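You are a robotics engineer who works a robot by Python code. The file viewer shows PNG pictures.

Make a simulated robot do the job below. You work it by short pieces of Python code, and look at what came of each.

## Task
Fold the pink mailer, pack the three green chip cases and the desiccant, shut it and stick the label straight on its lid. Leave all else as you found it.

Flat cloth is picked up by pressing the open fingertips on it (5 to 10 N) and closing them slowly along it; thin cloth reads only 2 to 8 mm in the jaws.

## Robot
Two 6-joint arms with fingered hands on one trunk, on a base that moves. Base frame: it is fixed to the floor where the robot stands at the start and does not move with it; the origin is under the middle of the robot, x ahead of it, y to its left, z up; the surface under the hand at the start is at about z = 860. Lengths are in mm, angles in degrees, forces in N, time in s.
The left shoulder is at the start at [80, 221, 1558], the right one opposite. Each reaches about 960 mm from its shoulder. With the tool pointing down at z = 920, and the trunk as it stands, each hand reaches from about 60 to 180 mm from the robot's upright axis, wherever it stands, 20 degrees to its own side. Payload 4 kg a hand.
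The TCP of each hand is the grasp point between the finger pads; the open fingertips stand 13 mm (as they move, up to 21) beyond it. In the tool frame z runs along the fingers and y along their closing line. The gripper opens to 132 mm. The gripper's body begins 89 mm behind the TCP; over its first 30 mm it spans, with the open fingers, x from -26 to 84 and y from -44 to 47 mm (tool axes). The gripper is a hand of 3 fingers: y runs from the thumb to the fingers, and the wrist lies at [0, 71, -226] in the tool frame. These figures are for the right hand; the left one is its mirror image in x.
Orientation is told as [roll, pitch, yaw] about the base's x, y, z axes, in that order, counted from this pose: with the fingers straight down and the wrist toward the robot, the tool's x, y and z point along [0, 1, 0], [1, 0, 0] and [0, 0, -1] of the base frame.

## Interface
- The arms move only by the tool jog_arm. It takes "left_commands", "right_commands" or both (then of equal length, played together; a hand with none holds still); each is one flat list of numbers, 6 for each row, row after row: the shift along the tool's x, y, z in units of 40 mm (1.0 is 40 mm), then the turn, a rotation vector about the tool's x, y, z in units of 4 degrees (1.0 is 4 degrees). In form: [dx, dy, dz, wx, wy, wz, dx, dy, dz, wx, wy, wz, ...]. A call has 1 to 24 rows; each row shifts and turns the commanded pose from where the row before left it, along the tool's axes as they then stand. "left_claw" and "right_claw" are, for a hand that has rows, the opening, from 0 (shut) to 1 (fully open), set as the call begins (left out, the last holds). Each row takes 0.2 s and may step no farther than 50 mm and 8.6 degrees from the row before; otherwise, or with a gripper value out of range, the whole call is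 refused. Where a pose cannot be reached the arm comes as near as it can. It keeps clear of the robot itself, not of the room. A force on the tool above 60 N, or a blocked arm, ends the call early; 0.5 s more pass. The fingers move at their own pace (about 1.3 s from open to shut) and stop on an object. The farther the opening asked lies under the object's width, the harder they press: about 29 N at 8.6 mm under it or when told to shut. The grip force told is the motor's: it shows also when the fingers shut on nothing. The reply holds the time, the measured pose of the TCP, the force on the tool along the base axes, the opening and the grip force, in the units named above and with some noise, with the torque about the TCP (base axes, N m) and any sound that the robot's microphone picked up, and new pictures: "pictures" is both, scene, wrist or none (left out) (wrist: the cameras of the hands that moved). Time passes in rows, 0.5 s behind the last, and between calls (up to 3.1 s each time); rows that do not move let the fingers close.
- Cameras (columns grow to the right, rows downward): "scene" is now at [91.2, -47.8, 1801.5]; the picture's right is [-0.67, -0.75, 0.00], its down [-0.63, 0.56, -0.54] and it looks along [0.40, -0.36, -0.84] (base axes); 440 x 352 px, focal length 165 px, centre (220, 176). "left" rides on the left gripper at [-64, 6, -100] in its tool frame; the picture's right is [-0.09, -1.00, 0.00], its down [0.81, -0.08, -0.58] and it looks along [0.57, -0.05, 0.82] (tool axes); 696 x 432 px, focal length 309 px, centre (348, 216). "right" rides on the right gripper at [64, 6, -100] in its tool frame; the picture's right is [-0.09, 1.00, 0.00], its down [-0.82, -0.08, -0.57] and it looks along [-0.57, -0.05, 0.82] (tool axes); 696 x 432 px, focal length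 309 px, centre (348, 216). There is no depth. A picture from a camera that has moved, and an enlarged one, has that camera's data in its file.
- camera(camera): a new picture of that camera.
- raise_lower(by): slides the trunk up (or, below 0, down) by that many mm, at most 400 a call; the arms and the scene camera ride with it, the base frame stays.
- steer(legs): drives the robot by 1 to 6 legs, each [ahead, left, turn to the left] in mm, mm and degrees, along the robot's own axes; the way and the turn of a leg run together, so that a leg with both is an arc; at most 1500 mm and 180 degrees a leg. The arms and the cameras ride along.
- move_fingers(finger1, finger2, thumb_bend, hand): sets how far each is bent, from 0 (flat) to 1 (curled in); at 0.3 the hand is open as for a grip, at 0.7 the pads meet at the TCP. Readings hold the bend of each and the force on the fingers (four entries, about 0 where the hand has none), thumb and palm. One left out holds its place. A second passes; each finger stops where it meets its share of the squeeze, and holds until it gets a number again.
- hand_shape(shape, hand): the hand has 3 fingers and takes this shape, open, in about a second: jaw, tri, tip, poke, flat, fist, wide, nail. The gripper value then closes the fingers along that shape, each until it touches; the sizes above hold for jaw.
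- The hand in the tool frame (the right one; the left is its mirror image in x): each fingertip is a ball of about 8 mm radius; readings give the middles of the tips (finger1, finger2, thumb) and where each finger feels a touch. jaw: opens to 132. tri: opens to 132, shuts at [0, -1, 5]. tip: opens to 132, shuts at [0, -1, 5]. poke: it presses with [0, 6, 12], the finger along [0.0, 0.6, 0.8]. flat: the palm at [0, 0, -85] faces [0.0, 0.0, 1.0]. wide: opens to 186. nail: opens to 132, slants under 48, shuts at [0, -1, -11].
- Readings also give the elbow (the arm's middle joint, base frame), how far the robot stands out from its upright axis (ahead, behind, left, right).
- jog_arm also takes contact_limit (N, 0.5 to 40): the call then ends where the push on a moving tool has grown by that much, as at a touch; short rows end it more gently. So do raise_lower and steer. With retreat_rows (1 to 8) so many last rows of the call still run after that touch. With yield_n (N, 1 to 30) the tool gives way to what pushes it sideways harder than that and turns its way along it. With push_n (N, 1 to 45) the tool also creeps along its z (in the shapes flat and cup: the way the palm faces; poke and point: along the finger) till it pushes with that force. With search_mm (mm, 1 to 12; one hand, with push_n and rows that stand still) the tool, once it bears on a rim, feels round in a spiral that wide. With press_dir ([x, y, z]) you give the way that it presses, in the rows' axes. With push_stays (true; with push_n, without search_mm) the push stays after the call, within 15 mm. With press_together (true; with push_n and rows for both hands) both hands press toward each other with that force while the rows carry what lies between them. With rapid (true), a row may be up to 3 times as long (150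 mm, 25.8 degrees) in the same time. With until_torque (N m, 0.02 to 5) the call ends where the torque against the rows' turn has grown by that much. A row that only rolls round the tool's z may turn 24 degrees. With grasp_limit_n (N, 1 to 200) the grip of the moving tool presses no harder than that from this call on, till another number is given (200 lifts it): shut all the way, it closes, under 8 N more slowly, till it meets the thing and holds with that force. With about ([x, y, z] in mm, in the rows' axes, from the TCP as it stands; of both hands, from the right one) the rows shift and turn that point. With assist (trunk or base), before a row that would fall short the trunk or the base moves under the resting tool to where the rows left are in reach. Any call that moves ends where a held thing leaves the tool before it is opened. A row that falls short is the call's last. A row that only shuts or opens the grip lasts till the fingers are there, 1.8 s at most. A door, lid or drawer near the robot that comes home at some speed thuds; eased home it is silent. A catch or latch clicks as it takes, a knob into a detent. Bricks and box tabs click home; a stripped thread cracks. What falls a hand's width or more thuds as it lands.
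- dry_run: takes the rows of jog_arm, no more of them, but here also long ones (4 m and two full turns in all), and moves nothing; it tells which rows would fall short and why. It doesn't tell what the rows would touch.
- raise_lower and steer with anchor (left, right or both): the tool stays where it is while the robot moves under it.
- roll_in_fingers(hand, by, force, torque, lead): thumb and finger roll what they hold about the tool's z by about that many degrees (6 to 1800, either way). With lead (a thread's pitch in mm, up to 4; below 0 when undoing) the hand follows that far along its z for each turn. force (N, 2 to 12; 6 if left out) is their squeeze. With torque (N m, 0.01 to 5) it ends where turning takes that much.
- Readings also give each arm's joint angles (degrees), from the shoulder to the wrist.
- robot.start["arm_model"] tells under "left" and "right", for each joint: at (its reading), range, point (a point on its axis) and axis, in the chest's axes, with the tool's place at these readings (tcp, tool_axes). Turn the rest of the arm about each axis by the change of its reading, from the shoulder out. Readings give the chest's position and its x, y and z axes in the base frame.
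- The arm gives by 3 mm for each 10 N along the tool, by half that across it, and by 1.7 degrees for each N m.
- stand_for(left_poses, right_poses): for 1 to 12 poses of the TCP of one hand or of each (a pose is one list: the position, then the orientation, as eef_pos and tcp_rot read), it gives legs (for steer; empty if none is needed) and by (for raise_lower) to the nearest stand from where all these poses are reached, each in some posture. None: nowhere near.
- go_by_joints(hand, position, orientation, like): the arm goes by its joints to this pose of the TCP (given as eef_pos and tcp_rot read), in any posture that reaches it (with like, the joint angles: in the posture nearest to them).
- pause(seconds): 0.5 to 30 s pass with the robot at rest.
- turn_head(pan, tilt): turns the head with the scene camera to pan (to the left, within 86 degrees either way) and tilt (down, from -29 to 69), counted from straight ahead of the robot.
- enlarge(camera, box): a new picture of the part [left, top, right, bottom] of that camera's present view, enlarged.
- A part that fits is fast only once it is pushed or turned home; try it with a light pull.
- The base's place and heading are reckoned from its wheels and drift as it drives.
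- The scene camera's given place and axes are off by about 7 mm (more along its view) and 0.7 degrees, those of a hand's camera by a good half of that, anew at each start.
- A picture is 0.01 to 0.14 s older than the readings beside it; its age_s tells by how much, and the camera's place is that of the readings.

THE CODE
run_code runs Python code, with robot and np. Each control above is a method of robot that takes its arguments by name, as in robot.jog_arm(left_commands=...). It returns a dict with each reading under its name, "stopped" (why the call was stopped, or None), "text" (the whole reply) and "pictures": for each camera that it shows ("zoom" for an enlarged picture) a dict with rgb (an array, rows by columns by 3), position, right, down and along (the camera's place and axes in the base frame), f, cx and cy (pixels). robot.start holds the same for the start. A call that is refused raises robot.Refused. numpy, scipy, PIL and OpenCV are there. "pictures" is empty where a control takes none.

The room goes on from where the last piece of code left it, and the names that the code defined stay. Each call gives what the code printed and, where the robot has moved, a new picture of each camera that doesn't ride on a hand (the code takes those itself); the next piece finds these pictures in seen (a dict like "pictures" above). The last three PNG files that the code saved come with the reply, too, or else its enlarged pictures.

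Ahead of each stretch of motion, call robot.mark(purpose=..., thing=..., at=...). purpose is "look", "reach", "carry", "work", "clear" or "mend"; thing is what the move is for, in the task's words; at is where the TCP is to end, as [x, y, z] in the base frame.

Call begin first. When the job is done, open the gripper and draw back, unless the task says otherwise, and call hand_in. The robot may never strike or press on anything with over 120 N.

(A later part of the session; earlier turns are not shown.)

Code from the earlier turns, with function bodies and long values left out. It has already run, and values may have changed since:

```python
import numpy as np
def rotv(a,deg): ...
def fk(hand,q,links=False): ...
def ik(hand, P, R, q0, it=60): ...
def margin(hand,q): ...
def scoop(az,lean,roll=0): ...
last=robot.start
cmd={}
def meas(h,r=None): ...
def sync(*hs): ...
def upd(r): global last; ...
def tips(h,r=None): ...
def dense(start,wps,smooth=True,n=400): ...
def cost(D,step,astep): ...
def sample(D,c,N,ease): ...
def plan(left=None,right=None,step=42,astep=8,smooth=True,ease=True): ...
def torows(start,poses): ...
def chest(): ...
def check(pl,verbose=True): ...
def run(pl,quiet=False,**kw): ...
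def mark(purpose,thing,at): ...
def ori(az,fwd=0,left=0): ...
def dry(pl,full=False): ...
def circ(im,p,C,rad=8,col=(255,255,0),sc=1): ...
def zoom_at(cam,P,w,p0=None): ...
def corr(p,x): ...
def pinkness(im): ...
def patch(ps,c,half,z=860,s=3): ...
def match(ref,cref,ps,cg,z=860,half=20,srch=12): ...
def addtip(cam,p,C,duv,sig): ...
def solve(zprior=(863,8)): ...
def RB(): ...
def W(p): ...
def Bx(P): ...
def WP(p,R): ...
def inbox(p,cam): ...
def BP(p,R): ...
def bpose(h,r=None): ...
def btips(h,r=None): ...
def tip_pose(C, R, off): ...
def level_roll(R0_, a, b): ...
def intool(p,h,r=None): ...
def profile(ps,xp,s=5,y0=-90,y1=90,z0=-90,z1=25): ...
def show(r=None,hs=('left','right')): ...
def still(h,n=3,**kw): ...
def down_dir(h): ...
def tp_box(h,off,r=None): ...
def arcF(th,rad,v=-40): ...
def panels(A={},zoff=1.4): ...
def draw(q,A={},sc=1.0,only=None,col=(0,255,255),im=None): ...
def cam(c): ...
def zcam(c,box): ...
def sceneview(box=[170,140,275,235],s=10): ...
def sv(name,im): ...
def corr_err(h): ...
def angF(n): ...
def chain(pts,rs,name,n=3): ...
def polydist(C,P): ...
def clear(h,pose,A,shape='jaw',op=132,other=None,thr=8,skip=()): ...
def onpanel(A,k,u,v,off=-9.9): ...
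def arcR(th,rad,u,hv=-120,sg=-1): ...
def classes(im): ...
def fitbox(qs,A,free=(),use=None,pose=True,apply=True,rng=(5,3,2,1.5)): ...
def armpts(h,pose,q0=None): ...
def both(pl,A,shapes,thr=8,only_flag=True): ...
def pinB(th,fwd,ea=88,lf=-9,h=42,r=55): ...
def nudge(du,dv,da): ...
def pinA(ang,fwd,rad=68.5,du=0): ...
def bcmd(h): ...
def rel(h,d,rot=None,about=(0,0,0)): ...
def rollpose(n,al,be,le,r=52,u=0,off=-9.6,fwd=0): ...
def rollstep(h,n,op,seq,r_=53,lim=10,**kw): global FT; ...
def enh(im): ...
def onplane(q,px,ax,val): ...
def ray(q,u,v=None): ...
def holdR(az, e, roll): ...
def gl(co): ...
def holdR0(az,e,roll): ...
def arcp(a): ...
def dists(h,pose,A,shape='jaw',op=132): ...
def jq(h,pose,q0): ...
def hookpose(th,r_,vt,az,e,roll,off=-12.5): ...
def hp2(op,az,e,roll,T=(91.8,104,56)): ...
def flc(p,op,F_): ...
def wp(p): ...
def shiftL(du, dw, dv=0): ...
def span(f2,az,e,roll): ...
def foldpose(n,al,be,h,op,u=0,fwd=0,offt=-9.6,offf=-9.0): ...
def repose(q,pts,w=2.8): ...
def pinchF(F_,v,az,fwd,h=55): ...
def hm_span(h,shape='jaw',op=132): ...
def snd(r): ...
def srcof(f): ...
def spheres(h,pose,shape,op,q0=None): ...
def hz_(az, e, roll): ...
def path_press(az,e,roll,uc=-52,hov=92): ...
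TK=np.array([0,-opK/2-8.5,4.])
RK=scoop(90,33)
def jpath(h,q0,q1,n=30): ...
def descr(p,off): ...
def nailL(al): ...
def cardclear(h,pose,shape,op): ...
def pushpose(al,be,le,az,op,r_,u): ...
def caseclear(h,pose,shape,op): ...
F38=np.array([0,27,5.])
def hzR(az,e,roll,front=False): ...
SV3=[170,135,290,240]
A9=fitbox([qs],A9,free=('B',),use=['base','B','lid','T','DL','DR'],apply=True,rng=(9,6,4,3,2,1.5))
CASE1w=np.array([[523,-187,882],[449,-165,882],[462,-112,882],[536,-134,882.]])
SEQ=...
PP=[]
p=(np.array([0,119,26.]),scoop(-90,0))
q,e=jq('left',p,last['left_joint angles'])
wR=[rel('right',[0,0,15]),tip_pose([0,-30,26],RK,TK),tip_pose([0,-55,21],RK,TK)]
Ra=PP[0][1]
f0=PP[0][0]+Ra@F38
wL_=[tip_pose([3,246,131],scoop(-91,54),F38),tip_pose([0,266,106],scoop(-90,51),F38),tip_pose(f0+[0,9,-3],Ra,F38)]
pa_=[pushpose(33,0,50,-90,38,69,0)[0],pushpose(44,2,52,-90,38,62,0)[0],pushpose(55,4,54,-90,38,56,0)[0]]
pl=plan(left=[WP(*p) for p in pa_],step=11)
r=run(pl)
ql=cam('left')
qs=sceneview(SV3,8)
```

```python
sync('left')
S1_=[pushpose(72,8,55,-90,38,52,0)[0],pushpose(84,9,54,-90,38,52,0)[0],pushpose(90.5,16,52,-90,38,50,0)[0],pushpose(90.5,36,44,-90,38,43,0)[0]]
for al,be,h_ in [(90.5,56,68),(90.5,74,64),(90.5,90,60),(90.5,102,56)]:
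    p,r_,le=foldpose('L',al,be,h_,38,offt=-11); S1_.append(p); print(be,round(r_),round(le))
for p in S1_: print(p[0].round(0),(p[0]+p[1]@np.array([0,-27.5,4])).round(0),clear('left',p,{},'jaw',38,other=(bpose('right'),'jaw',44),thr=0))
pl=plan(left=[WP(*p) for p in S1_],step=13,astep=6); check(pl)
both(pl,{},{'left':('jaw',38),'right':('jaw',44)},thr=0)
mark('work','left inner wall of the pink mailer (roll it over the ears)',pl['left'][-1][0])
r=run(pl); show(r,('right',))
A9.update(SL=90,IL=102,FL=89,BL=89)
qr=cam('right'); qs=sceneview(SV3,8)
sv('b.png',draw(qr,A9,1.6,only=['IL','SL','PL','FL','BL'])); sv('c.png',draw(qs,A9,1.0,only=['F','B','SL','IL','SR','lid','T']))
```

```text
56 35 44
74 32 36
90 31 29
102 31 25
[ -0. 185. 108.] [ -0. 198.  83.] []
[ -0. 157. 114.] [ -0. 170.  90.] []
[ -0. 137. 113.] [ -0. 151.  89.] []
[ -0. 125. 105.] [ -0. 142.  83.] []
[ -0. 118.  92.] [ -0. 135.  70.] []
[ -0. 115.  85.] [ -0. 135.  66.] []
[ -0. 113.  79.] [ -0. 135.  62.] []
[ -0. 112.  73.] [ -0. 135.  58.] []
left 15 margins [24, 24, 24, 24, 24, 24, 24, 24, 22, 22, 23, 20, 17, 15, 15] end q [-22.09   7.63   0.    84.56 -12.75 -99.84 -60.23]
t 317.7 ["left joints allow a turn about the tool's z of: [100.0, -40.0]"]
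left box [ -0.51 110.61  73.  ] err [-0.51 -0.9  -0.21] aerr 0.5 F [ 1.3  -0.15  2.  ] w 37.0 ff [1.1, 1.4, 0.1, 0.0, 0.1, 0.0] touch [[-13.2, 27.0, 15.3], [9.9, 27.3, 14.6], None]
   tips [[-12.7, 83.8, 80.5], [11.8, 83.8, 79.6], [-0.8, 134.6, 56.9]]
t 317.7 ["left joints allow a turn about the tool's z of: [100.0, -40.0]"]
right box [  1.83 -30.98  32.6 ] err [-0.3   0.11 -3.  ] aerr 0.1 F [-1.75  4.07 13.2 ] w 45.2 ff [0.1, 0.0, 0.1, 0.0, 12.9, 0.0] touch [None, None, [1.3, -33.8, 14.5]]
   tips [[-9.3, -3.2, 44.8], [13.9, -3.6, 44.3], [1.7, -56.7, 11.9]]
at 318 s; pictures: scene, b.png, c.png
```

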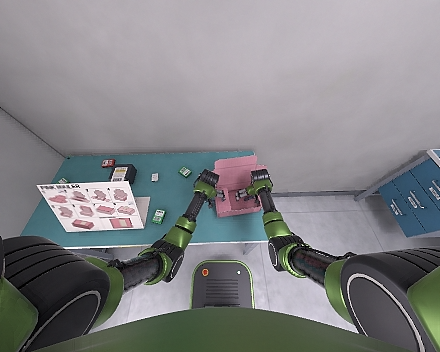

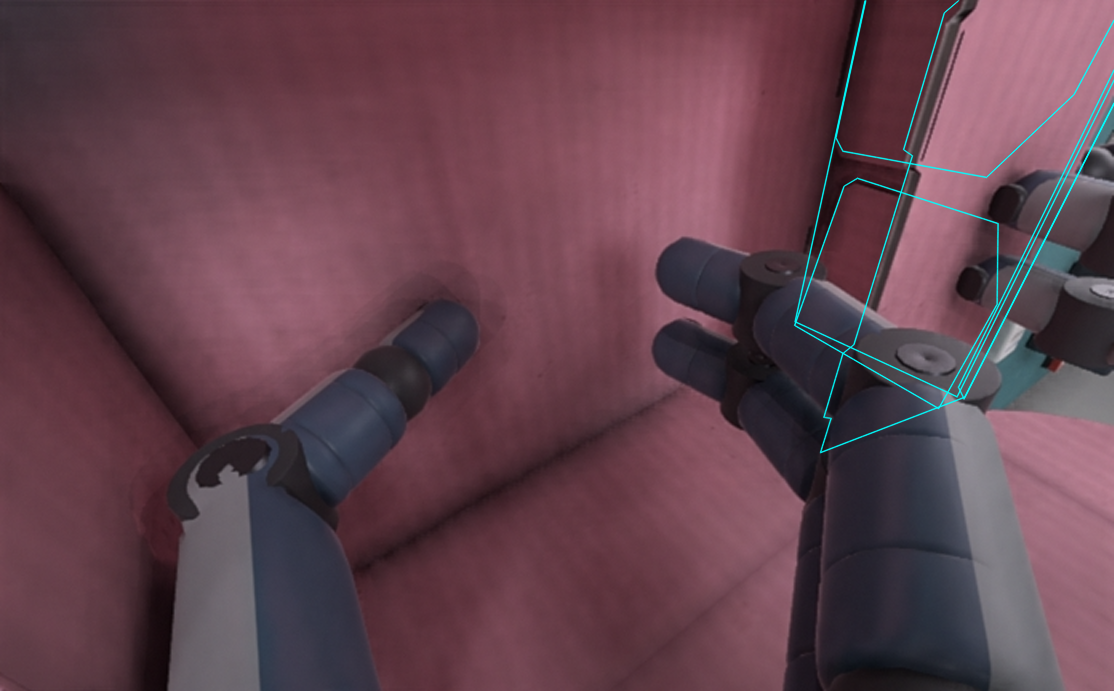

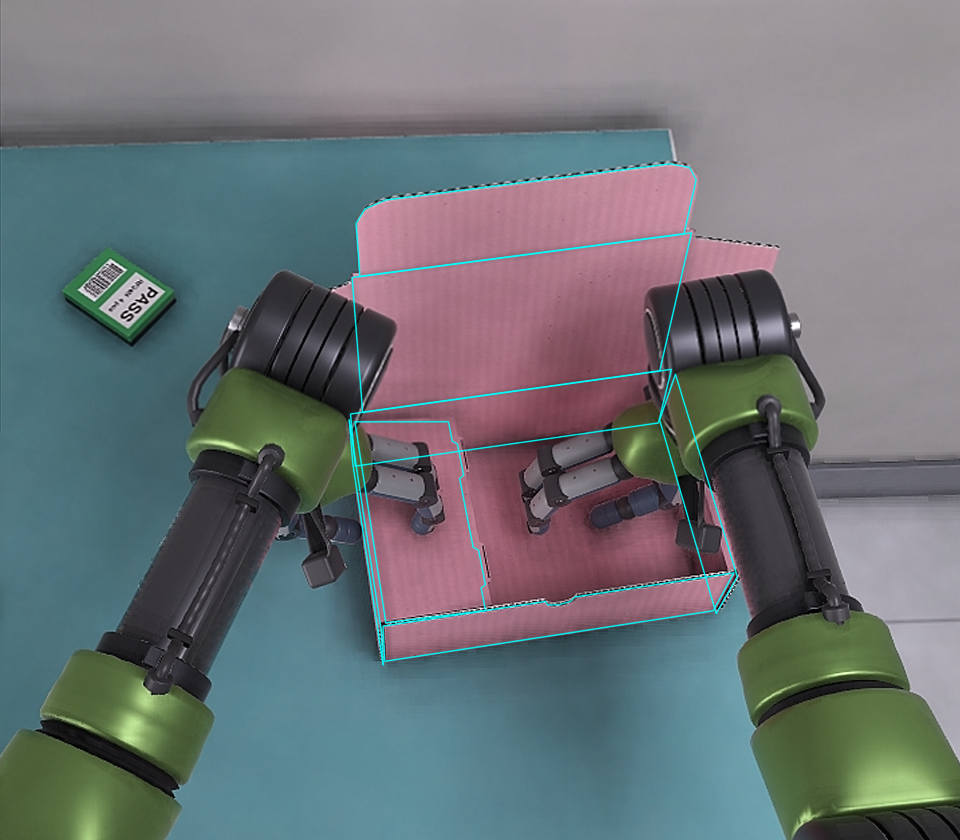

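```python
S2_=[foldpose('L',al,be,h_,38,offt=-10.2)[0] for al,be,h_ in [(90.5,114,51),(90.5,126,44),(90.5,137,36)]]
r=run(plan(left=[WP(*p) for p in S2_],step=8,astep=4))
if max(r['left_finger forces'])<6:
    S3_=[foldpose('L',al,be,h_,38,offt=-10.0)[0] for al,be,h_ in [(90.5,145,30),(90.5,150,27)]]
    r=run(plan(left=[WP(*p) for p in S3_],step=6,astep=4))
snd(r); A9.update(SL=90,IL=150)
qr=cam('right'); ql=cam('left')
sv('b.png',draw(qr,A9,1.6,only=['IL','SL','PL','slotL0','slotL1'])); sv('a.png',draw(ql,A9,1.6,only=['IL','SL','PL']))
```

```text
t 319.3 ["left joints allow a turn about the tool's z of: [110.0, -40.0]"]
left box [  0.24 106.68  50.6 ] err [ 0.24 -1.7   1.87] aerr 0.4 F [ 0.15 -1.31  3.2 ] w 36.9 ff [1.2, 1.8, 0.0, 0.0, 0.2, 0.0] touch [[-12.7, 22.0, 8.8], [11.9, 21.0, 9.3], None]
   tips [[-11.5, 79.4, 50.7], [12.5, 79.0, 52.1], [-0.1, 133.2, 39.1]]
t 320.9 ["left joints allow a turn about the tool's z of: [120.0, -40.0]"]
left box [  0.13 103.68  34.  ] err [ 0.13 -2.53  1.13] aerr 0.1 F [-0.31 -0.29  2.5 ] w 36.7 ff [0.9, 1.2, 0.0, 0.2, 0.5, 0.0] touch [[-11.9, 20.9, 9.9], [12.1, 20.6, 9.0], [0.3, -20.9, 3.3]]
   tips [[-11.6, 77.4, 27.0], [12.5, 76.9, 28.7], [-0.2, 132.3, 29.8]]
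at 321 s; pictures: scene, b.png, a.png
```

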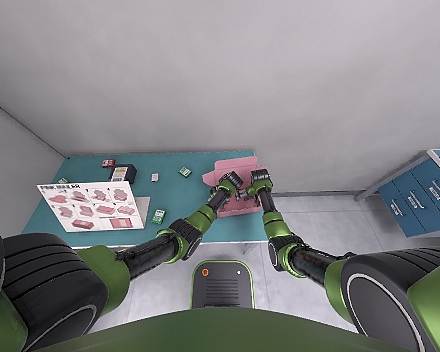

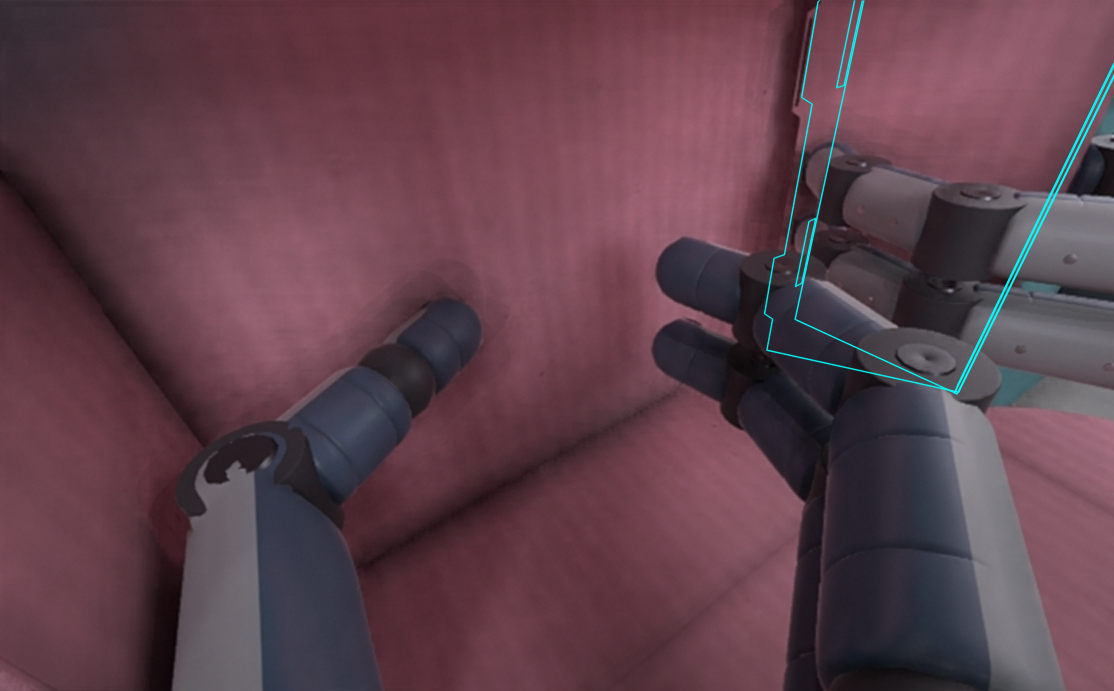

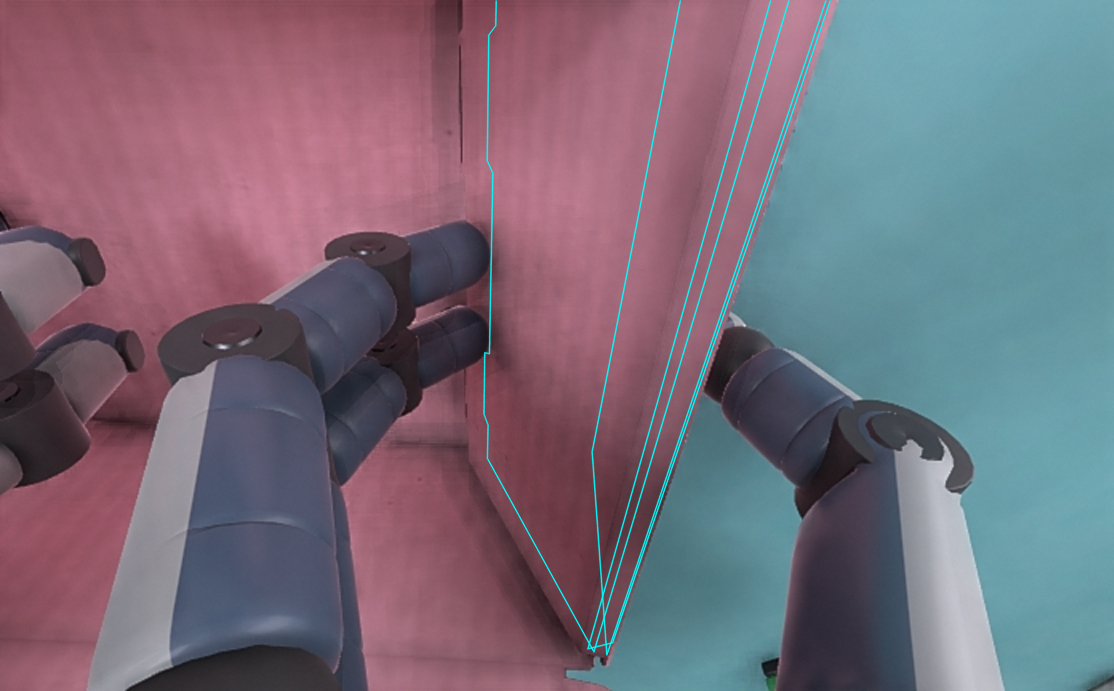

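```python
Rv=scoop(-90,0); dv=bpose('left')[0][1]-bcmd('left')[0][1]
def tcpv(op): return 132.6-(op/2+8.5)-dv*0.6
mark('work','left inner wall of the pink mailer (press it out against the ears)',W([0,118,29]))
r=run({'left':[WP(np.array([0,tcpv(o_),30.]),Rv) for o_ in (30,25)]},left_claw=25/132,grasp_limit_n=14); snd(r)
r=run({'left':[WP(np.array([0,tcpv(o_),28.]),Rv) for o_ in (18,15)]},left_claw=15/132); snd(r)
r=run({'left':[WP(np.array([0,tcpv(o_),27.]),Rv) for o_ in (13,12,12,12)]},left_claw=0); snd(r); show(r,('right',))
A9.update(SL=90,IL=180)
ql=cam('left'); z1=zcam('right',[490,0,600,130])
sv('b.png',enh(z1['rgb'])); sv('a.png',draw(ql,A9,1.6,only=['IL','SL','PL','slotL0','slotL1']))
```

```text
t 322.0 ["left joints allow a turn about the tool's z of: [120.0, -40.0]"]
left box [ -0.6  110.91  30.6 ] err [-0.6 -2.2  0.6] aerr 0.1 F [-1.18  0.55  0.  ] w 29.4 ff [4.1, 3.9, 0.0, 0.0, 9.2, 0.1] touch [[-12.0, 12.9, 5.8], [11.5, 13.0, 4.7], [-0.5, -12.9, 2.5]]
   tips [[-12.7, 91.9, 26.2], [11.7, 92.1, 27.1], [-0.4, 131.4, 28.6]]
t 322.7 ["left joints allow a turn about the tool's z of: [120.0, -40.0]"]
left box [ -0.13 112.7   29.5 ] err [-0.13 -5.42  1.5 ] aerr 0.4 F [-0.67 -4.58  4.4 ] w 27.4 ff [7.0, 7.1, 0.1, 0.0, 8.2, 0.0] touch [[-11.3, 13.8, 5.9], [11.8, 13.9, 5.5], [0.5, -10.5, 2.1]]
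   tips [[-12.6, 93.1, 25.7], [11.4, 92.0, 25.0], [-0.4, 131.2, 27.0]]
t 323.6 ["left joints allow a turn about the tool's z of: [120.0, -50.0]"]
left box [  0.59 113.37  29.1 ] err [ 0.59 -6.25  2.1 ] aerr 0.8 F [-1.35 -6.77  6.77] w 25.7 ff [7.9, 8.4, 0.0, 0.0, 7.8, 0.1] touch [[-12.1, 15.3, 6.0], [12.4, 15.2, 6.8], [-0.5, -10.8, 1.7]]
   tips [[-11.8, 93.7, 25.4], [12.2, 92.6, 24.7], [1.0, 130.1, 26.6]]
t 323.6 ["left joints allow a turn about the tool's z of: [120.0, -50.0]"]
right box [  3.3  -31.84  33.1 ] err [ 1.17 -0.74 -2.5 ] aerr 0.3 F [ 0.16  3.72 13.11] w 43.3 ff [0.0, 0.0, 0.0, 0.0, 13.3, 0.1] touch [None, None, [0.7, -33.0, 14.0]]
   tips [[-7.9, -4.1, 45.2], [15.3, -4.4, 44.8], [3.2, -56.1, 12.8]]
at 324 s; pictures: scene, b.png, a.png
```

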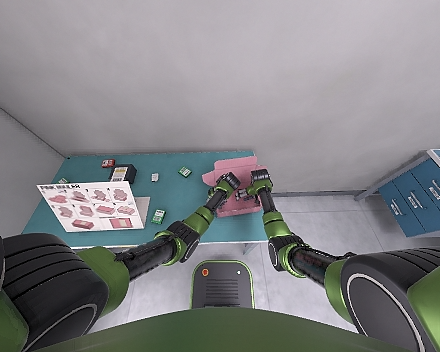

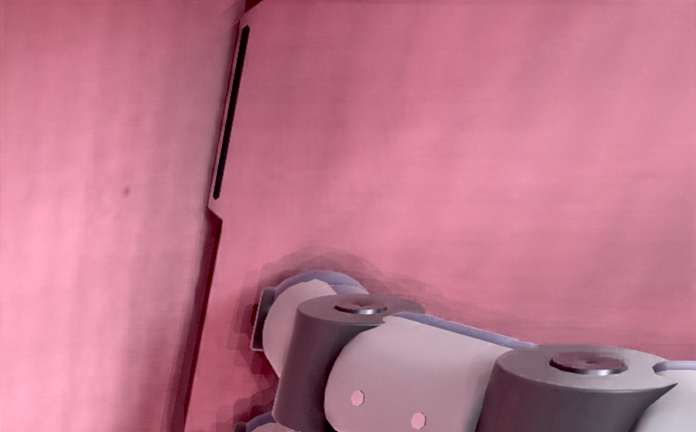

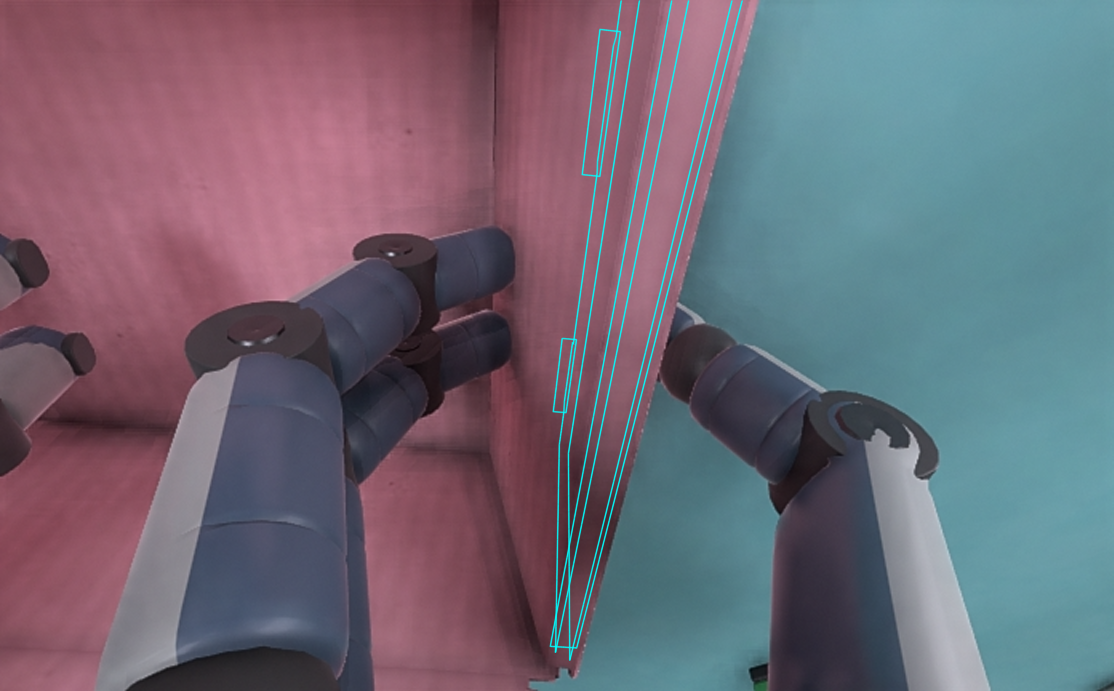

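```python
z1=zcam('right',[505,40,555,90]); z2=zcam('left',[280,60,340,140]); z3=zcam('left',[310,370,400,432])
sv('a.png',enh(z1['rgb'])); sv('b.png',enh(z2['rgb'])); sv('c.png',enh(z3['rgb']))
print(z1['position'],z2['position'])
```

```text
[-64.4  -80.24 120.1 ] [-63.65 106.35 133.42]
at 324 s; pictures: a.png, b.png, c.png
```

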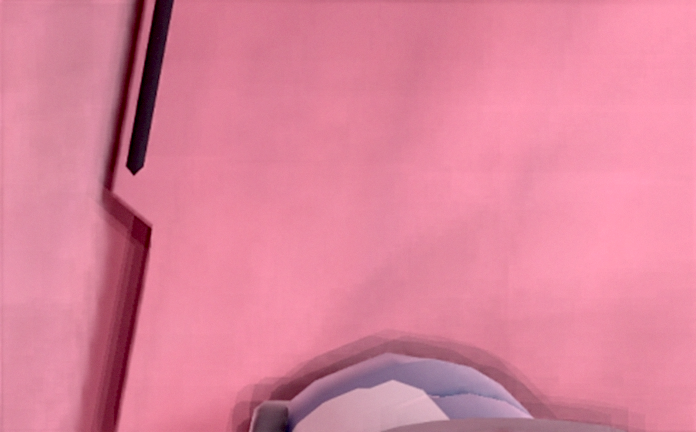

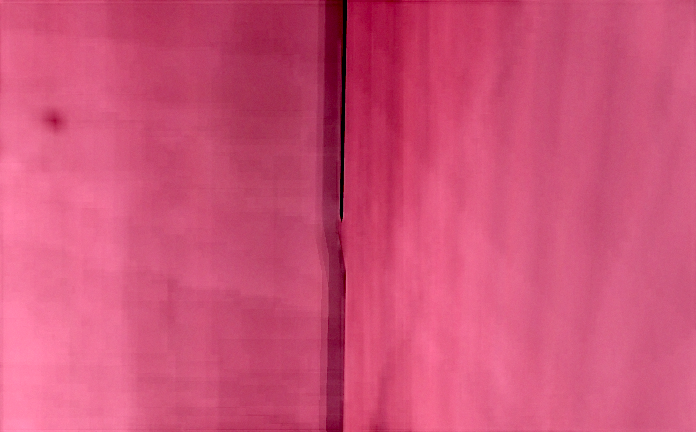

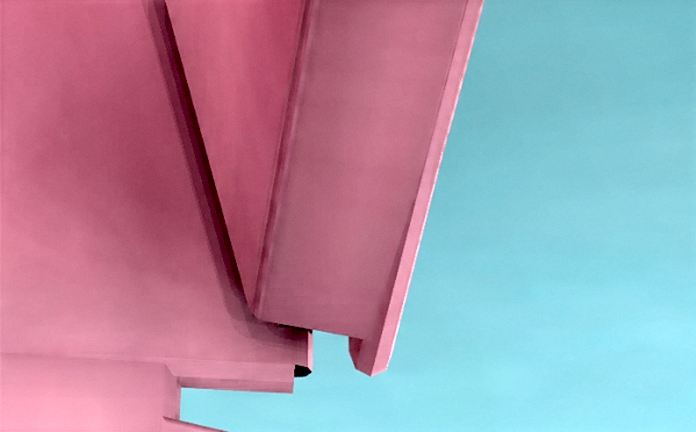

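```python
def tri(obs):
    A_=np.zeros((3,3)); b_=np.zeros(3)
    for q,px in obs:
        o,d=ray(q,px); d=d/np.linalg.norm(d); M_=np.eye(3)-np.outer(d,d); A_+=M_; b_+=M_@o
    X_=np.linalg.solve(A_,b_); return X_
for a_,b_ in (((112,190),(341,222)),((152,228),(346,262))):
    print(tri([(z1,a_),(z2,b_)]).round(1), onplane(z1,a_,2,2.8).round(1), onplane(z2,b_,2,2.8).round(1))
for px in ((262,316),(380,338)): print(onplane(z3,px,0,77.5).round(1))
for px in ((372,376),(388,368),(355,366)): print(onplane(z3,px,0,81.5).round(1))
zz=zcam('left',[400,0,500,60]); sv('a.png',enh(zz['rgb']))
```

```text
[-27.   92.1   6.5] [-24.7  98.1   2.8] [-27.   91.7   2.8]
[-25.   92.8   9.3] [-21.5 103.3   2.8] [-24.1  92.2   2.8]
[ 77.5 116.6  76.9]
[ 77.5 123.7  77.7]
[ 81.5 123.7  78.2]
[ 81.5 124.6  77.7]
[ 81.5 122.6  77.7]
at 324 s; pictures: a.png
```

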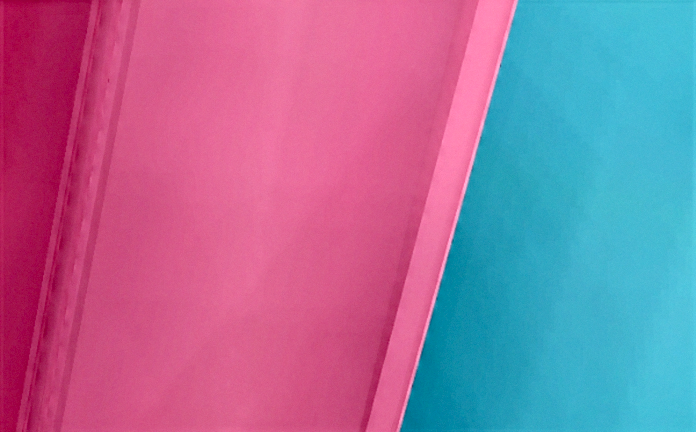

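```python
Tt=np.array([0,-17.,3.]); Pm,Rm0=bpose('left'); t0=Pm+Rm0@Tt; print(t0)
ws_=[tip_pose(t0+np.array([0,2.5,d_]),scoop(-90,le_),Tt) for d_,le_ in ((-1,2),(0,5),(0,8),(0,9),(0,9),(0,9))]
r=run({'left':[WP(*p) for p in ws_]},left_claw=0,grasp_limit_n=24); snd(r); show(r,('right',))
ql=cam('left'); z1=zcam('right',[490,0,600,130])
sv('b.png',enh(z1['rgb'])); sv('a.png',draw(ql,A9,1.6,only=['IL','SL','PL','slotL0','slotL1']))
```

```text
[  0.57 130.33  25.89]
t 324.9 ["left joints allow a turn about the tool's z of: [110.0, -230.0]"]
left box [  0.55 117.48  30.7 ] err [-0.02  0.96 -0.82] aerr 0.3 F [ 0.3   4.55 -0.45] w 14.9 ff [6.5, 6.6, 0.0, 0.1, 17.4, 0.0] touch [[-12.5, 2.7, 2.2], [12.4, 2.5, 2.0], [-0.2, -6.2, 1.8]]
   tips [[-11.1, 107.9, 28.9], [13.0, 108.0, 29.3], [1.0, 129.2, 28.5]]
t 324.9 ["left joints allow a turn about the tool's z of: [110.0, -230.0]"]
right box [  3.52 -31.24  33.6 ] err [ 1.4  -0.15 -2.  ] aerr 0.3 F [-1.24  2.5  13.11] w 44.9 ff [0.1, 0.1, 0.0, 0.0, 13.0, 0.0] touch [None, None, [-0.2, -34.8, 14.2]]
   tips [[-7.7, -3.4, 45.7], [15.5, -3.8, 45.2], [4.0, -56.3, 13.5]]
at 325 s; pictures: scene, b.png, a.png
```

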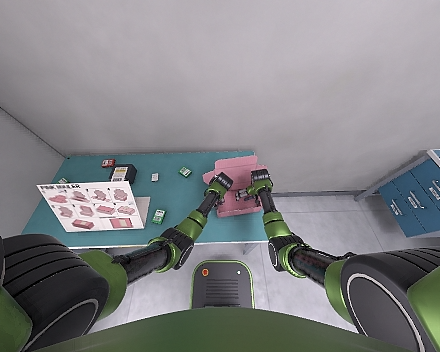

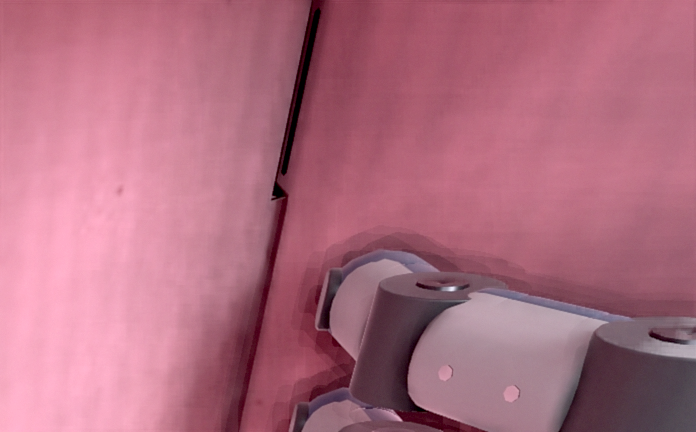

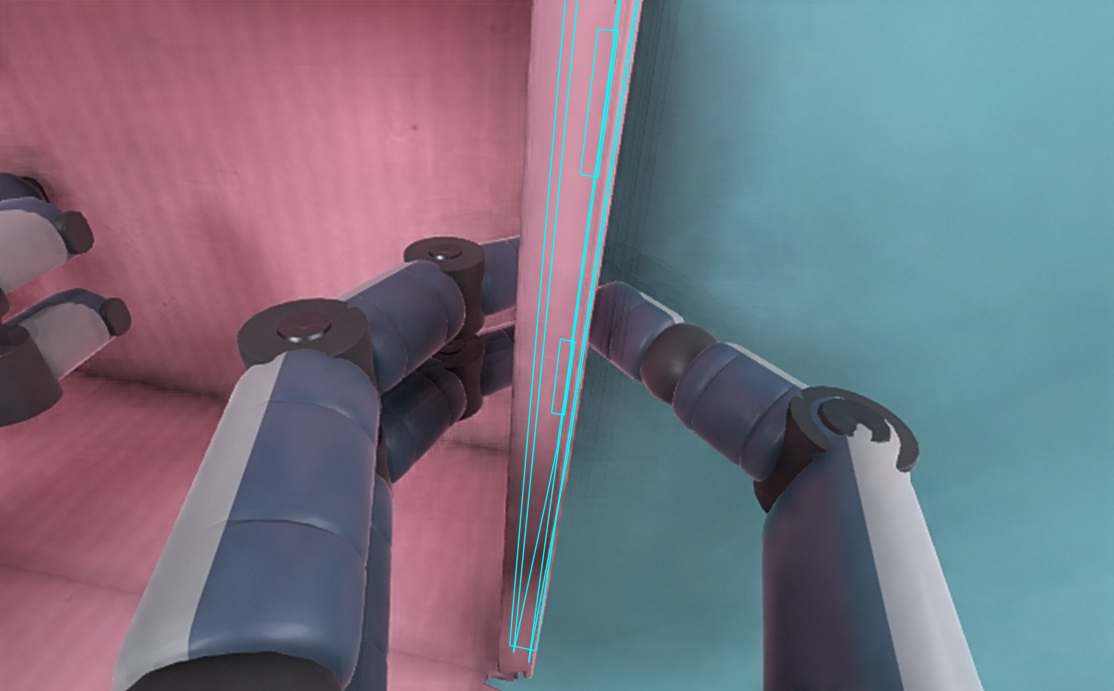

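```python
zA=zcam('right',[520,20,570,80])
P_,R_=bcmd('left'); C_=np.array([0,-1.,3.]); c0_=P_+R_@C_
ws_=[tip_pose(c0_+np.array([0,1.0,d_]),scoop(-90,le_),C_) for d_,le_ in ((-1,5),(-2.5,1),(-3.5,0))]
r=run({'left':[WP(*p) for p in ws_]}); snd(r)
zB=zcam('right',[520,20,570,80])
r=run({'left':[WP(*rel('left',[0,0,d_])) for d_ in (2,3,3)]},left_claw=22/132); snd(r)
zC=zcam('right',[520,20,570,80]); ql=cam('left')
sv('b.png',np.hstack([enh(z['rgb'])[:,150:550] for z in (zA,zB,zC)])); sv('a.png',draw(ql,A9,1.6,only=['IL','SL','PL','slotL0','slotL1']))
```

```text
t 326.1 ["left joints allow a turn about the tool's z of: [120.0, -40.0]"]
left box [ -0.29 116.51  29.1 ] err [-0.86 -0.52  1.2 ] aerr 0.1 F [-1.86  3.77  4.5 ] w 14.3 ff [7.6, 7.7, 0.0, 0.0, 19.3, 0.1] touch [[-11.7, 3.2, 2.2], [12.1, 3.2, 3.3], [0.5, -6.4, 2.3]]
   tips [[-12.0, 107.4, 25.8], [12.1, 107.3, 26.3], [-0.3, 128.5, 26.9]]
t 328.0 ["left joints allow a turn about the tool's z of: [120.0, -30.0]"]
left box [  0.8  116.27  31.9 ] err [ 0.23 -0.76  1.  ] aerr 0.1 F [ 0.42  0.58 -0.5 ] w 21.3 ff [0.0, 0.1, 0.0, 0.0, 0.1, 0.0] touch None
   tips [[-11.2, 102.2, 28.1], [12.2, 101.9, 27.2], [1.2, 132.6, 29.3]]
at 328 s; pictures: scene, b.png, a.png
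```

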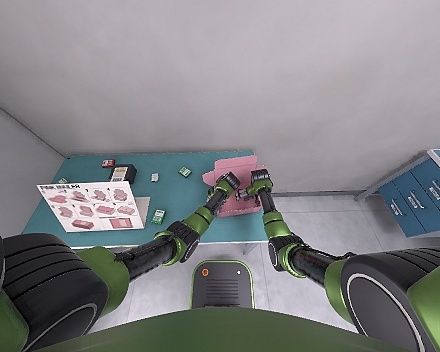

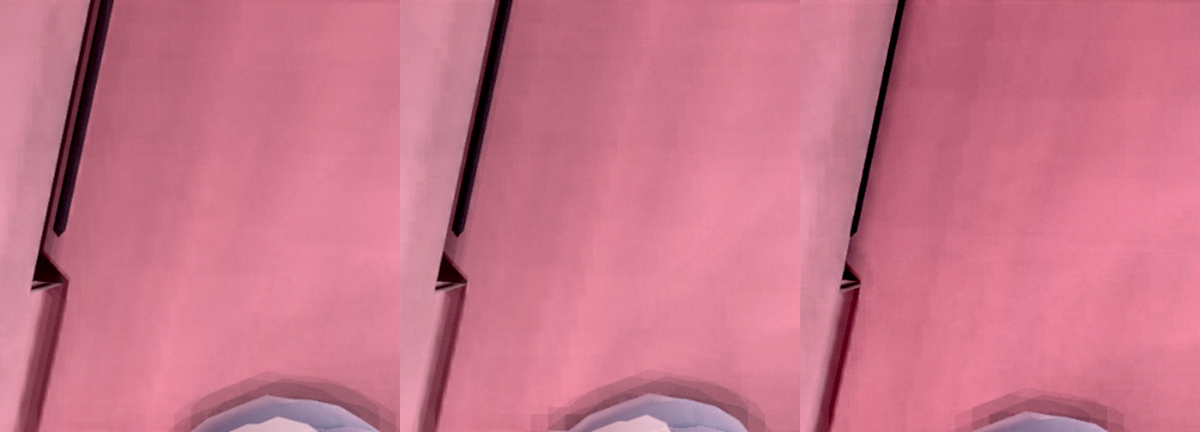

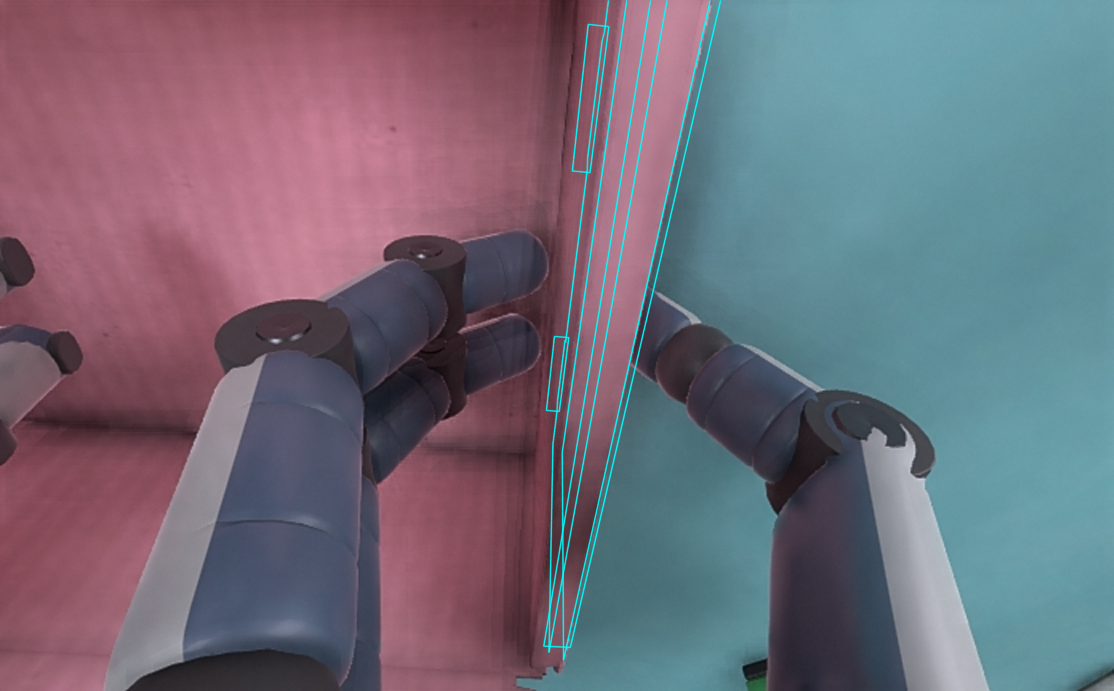

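```python
for px in ((607,0),(708,0),(577,320),(641,320),(548,600),(578,600)): print(onplane(ql,(px[0]/1.6,px[1]/1.6),2,77.0).round(1))
sync('left')
wps=[(np.array([0,118,64.]),Rv),(np.array([0,130,102.]),Rv),(np.array([0,153.5,100.]),Rv)]
pl=plan(left=[WP(*p) for p in wps],step=30); check(pl)
mark('reach','top of the left inner wall of the pink mailer',pl['left'][-1][0])
r=run(pl,left_claw=56/132); snd(r)
ql=cam('left'); zC=zcam('right',[520,20,570,80])
sv('b.png',enh(zC['rgb'])); sv('a.png',draw(ql,A9,1.6,only=['PL']))
```

```text
[-62.5 112.3  77. ]
[-63.4 121.7  77. ]
[-27.2 113.6  77. ]
[-28.  122.2  77. ]
[ 45.4 115.6  77. ]
[ 44.8 122.2  77. ]
left 5 margins [6, 2, 0, -1, 0] end q [ -28.34   13.07    0.     80.25  -34.45 -115.77  -61.74]
t 329.3 ['left hand out of reach, approached as far as the arm can: row 3 (row 3: joint 5 at its end (1 is at the shoulder); short by 6.0 mm and 0.0 degrees)', "left joints allow a turn about the tool's z of: [110.0, 0.0]", 'heard: click, click']
left box [  0.88 126.07  89.3 ] err [  0.88 -27.43 -10.7 ] aerr 0.1 F [0.62 0.58 0.3 ] w 55.3 ff [0.0, 0.0, 0.0, 0.0, 0.0, 0.1] touch None
   tips [[-11.6, 90.9, 84.1], [12.9, 90.5, 84.7], [1.5, 163.3, 85.3]]
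SOUND ['heard: click, click']
at 329 s; pictures: scene, b.png, a.png
```

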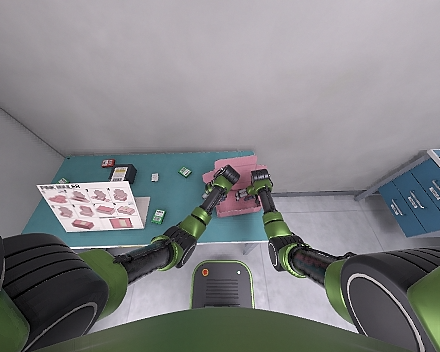

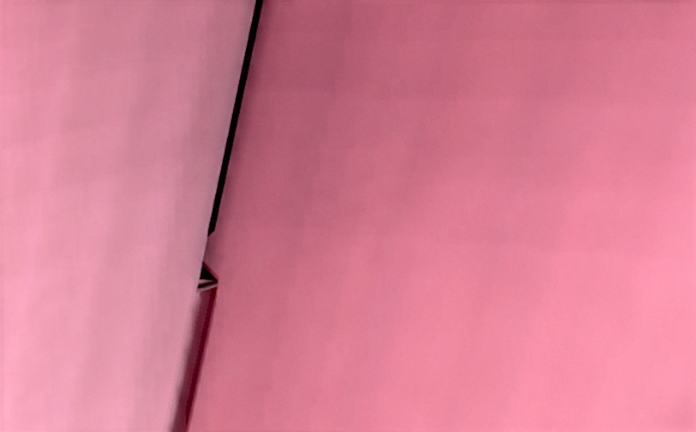

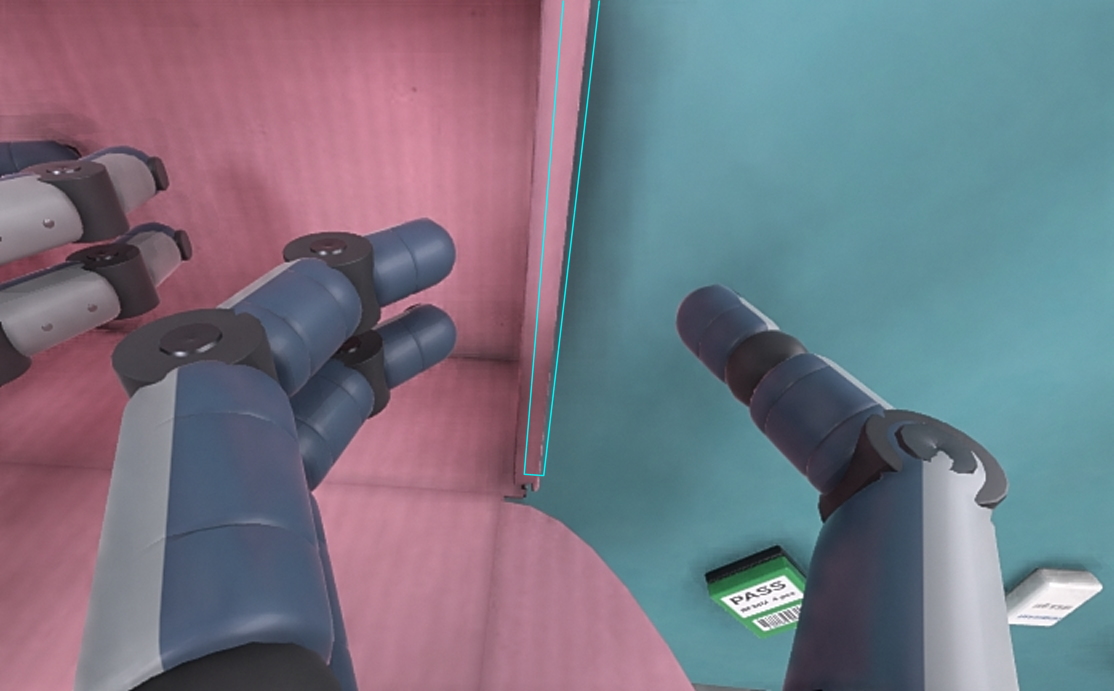

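```python
sync('left'); F56=np.array([0,35.8,5.]); R8=scoop(-90,9)
pl=plan(left=[WP(*tip_pose([1,103,93],scoop(-90,6),F56)),WP(*tip_pose([1,117,91],R8,F56))],step=15); check(pl)
r=run(pl); sync('left')
d_=np.array([1,117,0])-btips('left')[:2].mean(0); d_[2]=-3; print(d_)
if not r['stopped'] and np.abs(d_).max()<8 and btips('left')[:2,2].min()>85:
    p1=WP(*rel('left',d_))
    mark('work','left inner wall of the pink mailer (press its top home)',p1[0]+[0,0,-4])
    r=run({'left':[p1]*8},push_n=22,press_dir=down_dir('left')); snd(r)
zD=zcam('right',[520,20,570,80]); ql=cam('left')
sv('b.png',np.hstack([enh(z['rgb'])[:,150:550] for z in (zC,zD)])); sv('a.png',draw(ql,A9,1.6,only=['PL']))
```

```text
left 2 margins [2, 4] end q [ -24.58    9.85    0.     84.27  -27.11 -110.31  -62.31]
t 330.2 ["left joints allow a turn about the tool's z of: [110.0, -10.0]"]
left box [  1.75 151.75  89.9 ] err [ 0.75 -1.39 -0.44] aerr 0.3 F [-1.39  0.25 -0.7 ] w 55.4 ff [0.0, 0.0, 0.1, 0.1, 0.0, 0.0] touch None
   tips [[-10.7, 116.1, 90.1], [13.8, 115.9, 90.8], [2.3, 187.9, 80.3]]
[-0.6   0.99 -3.  ]
t 332.0 ["left joints allow a turn about the tool's z of: [110.0, -10.0]"]
left box [  1.34 151.47  81.2 ] err [ 0.19 -1.28 -5.7 ] aerr 1.6 F [-2.35  1.13 18.11] w 55.7 ff [12.9, 10.1, 0.0, 0.0, 0.0, 0.0] touch [[-12.5, 34.5, 11.6], [10.7, 35.6, 11.8], None]
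   tips [[-10.2, 115.1, 82.8], [13.2, 115.6, 83.1], [2.1, 187.3, 70.6]]
at 332 s; pictures: scene, b.png, a.png
```

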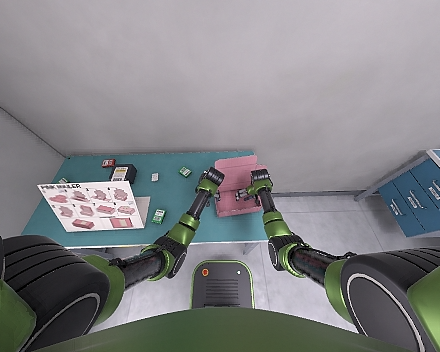

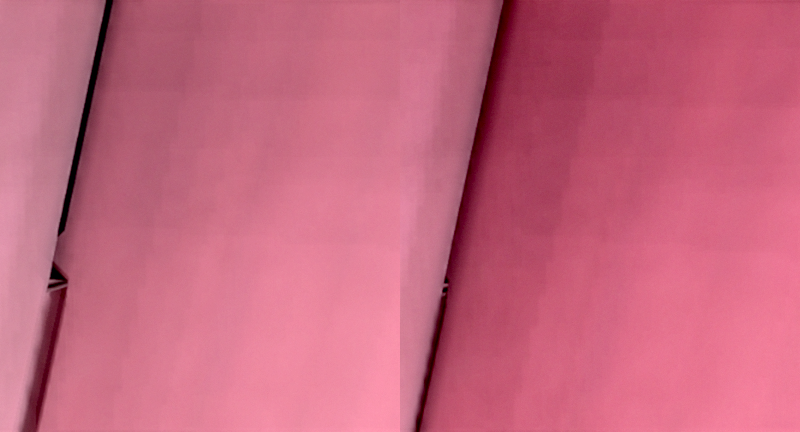

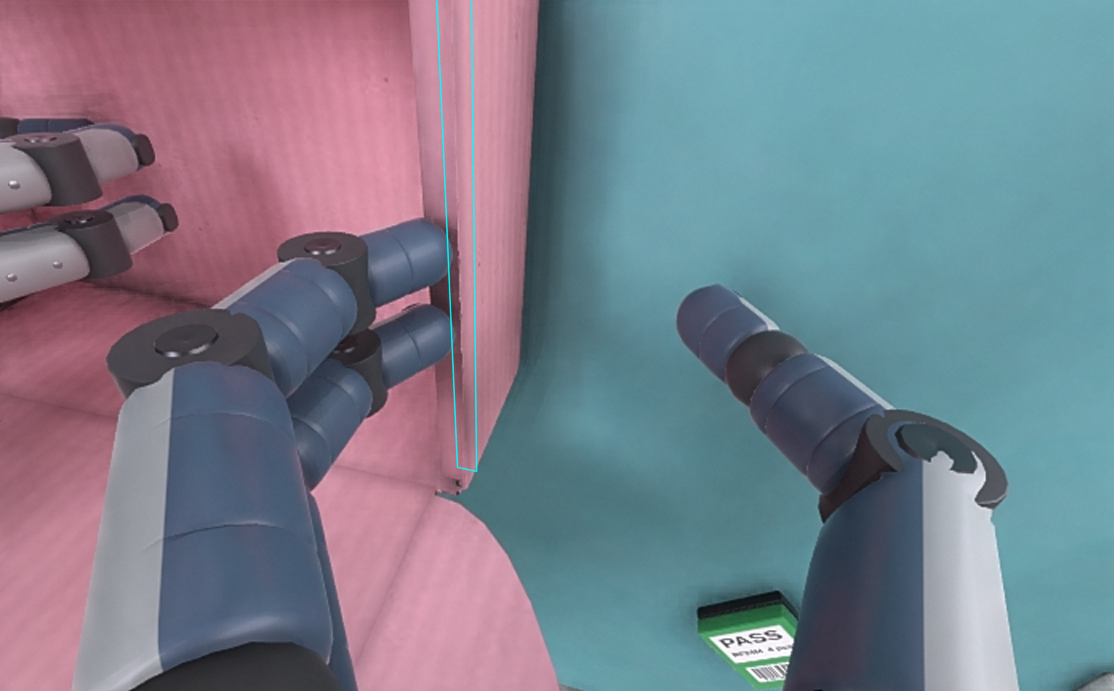

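```python
AC=dict(F=89,B=84.2,FL=90,BL=90,FR=90,BR=90,SR=90,IR=180,SL=90,IL=180)
qs=sceneview(SV3,8); AC=fitbox([qs],AC,free=('B',),use=['B','lid','T','DL','DR'],apply=False)
def jw(h,P,R,q0=None):
    c,Ax=chest(); q,e=ik(h,Ax.T@(np.array(P,float)-c),Ax.T@R,q0 if q0 is not None else last[h+'_joint angles']); return q,e
def tiltx(az,t): return scoop(az,0)@rotv([0,1,0],t)
print(tiltx(-90,10).round(2))
for nm,P,az in (('BL',(576,-390,875),-93),('BR',(576,-490,875),-93),('FL',(516,-390,875),-93),('FR',(516,-490,875),-93),('c1',(492,-150,872),-17),('c2',(778,-298,872),-132),('des',(763,-102,868),-90)):
    for t in (6,12):
        q,e=jw('left',P,tiltx(az,t),[0,5,0,80,-10,-90,az]); print(nm,t,'%.3f'%e,int(margin('left',q)),q.round(0))
for P,az,t in (((340,-720,1010),60,0),((330,-740,1010),30,0),((350,-740,1000),75,0)):
    q,e=jw('right',P,ori(az,12,0)); print(P,az,'%.3f'%e,int(margin('right',q)),q.round(0))
```

```text
fit n [55] rms 0.16 pose [ 4.04 -0.84  0.06] {'B': 85.2}
[[ 0.98  0.    0.17]
 [ 0.   -1.    0.  ]
 [ 0.17  0.   -0.98]]
BL 6 0.000 22 [-21.  14.   0.  65. -38. -93. -60.]
BL 12 0.000 25 [-23.  10.   0.  69. -40. -90. -55.]
BR 6 0.000 21 [-31.  25.   0.  48. -35. -94. -49.]
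BR 12 0.000 22 [-33.  21.   0.  53. -38. -93. -45.]
FL 6 0.000 17 [-25.   5.   0.  76. -37. -97. -58.]
FL 12 0.000 20 [-27.   2.   0.  79. -39. -94. -53.]
FR 6 0.000 14 [ -36.   16.    0.   62.  -34. -100.  -48.]
FR 12 0.000 16 [-38.  12.   0.  66. -36. -99. -43.]
c1 6 0.000 0 [  14.    6.    0.   74.  -22. -115.  -25.]
c1 12 0.000 1 [  11.    5.    0.   75.  -25. -114.  -20.]
c2 6 0.102 -9 [ -2.  54.   0.  -7. -56. -33. -78.]
c2 12 0.021 -11 [ -1.  54.   0. -10. -65. -27. -66.]
des 6 0.176 32 [ 14.  35.   0.  35. -42. -63. -79.]
des 12 0.121 -8 [ 14.  54.   0.  -7. -55. -45. -54.]
(340, -720, 1010) 60 0.000 1 [ -13.  -22.    0.  125.  -36. -113.  -62.]
(330, -740, 1010) 30 0.000 -9 [  -2.  -20.    0.  124.  -25. -125.  -43.]
(350, -740, 1000) 75 0.000 14 [ -10.  -24.    0.  124.  -39. -100.  -75.]
at 332 s; pictures: 1330_zoom.png, 1331_zoom.png, 1332_zoom.png
```

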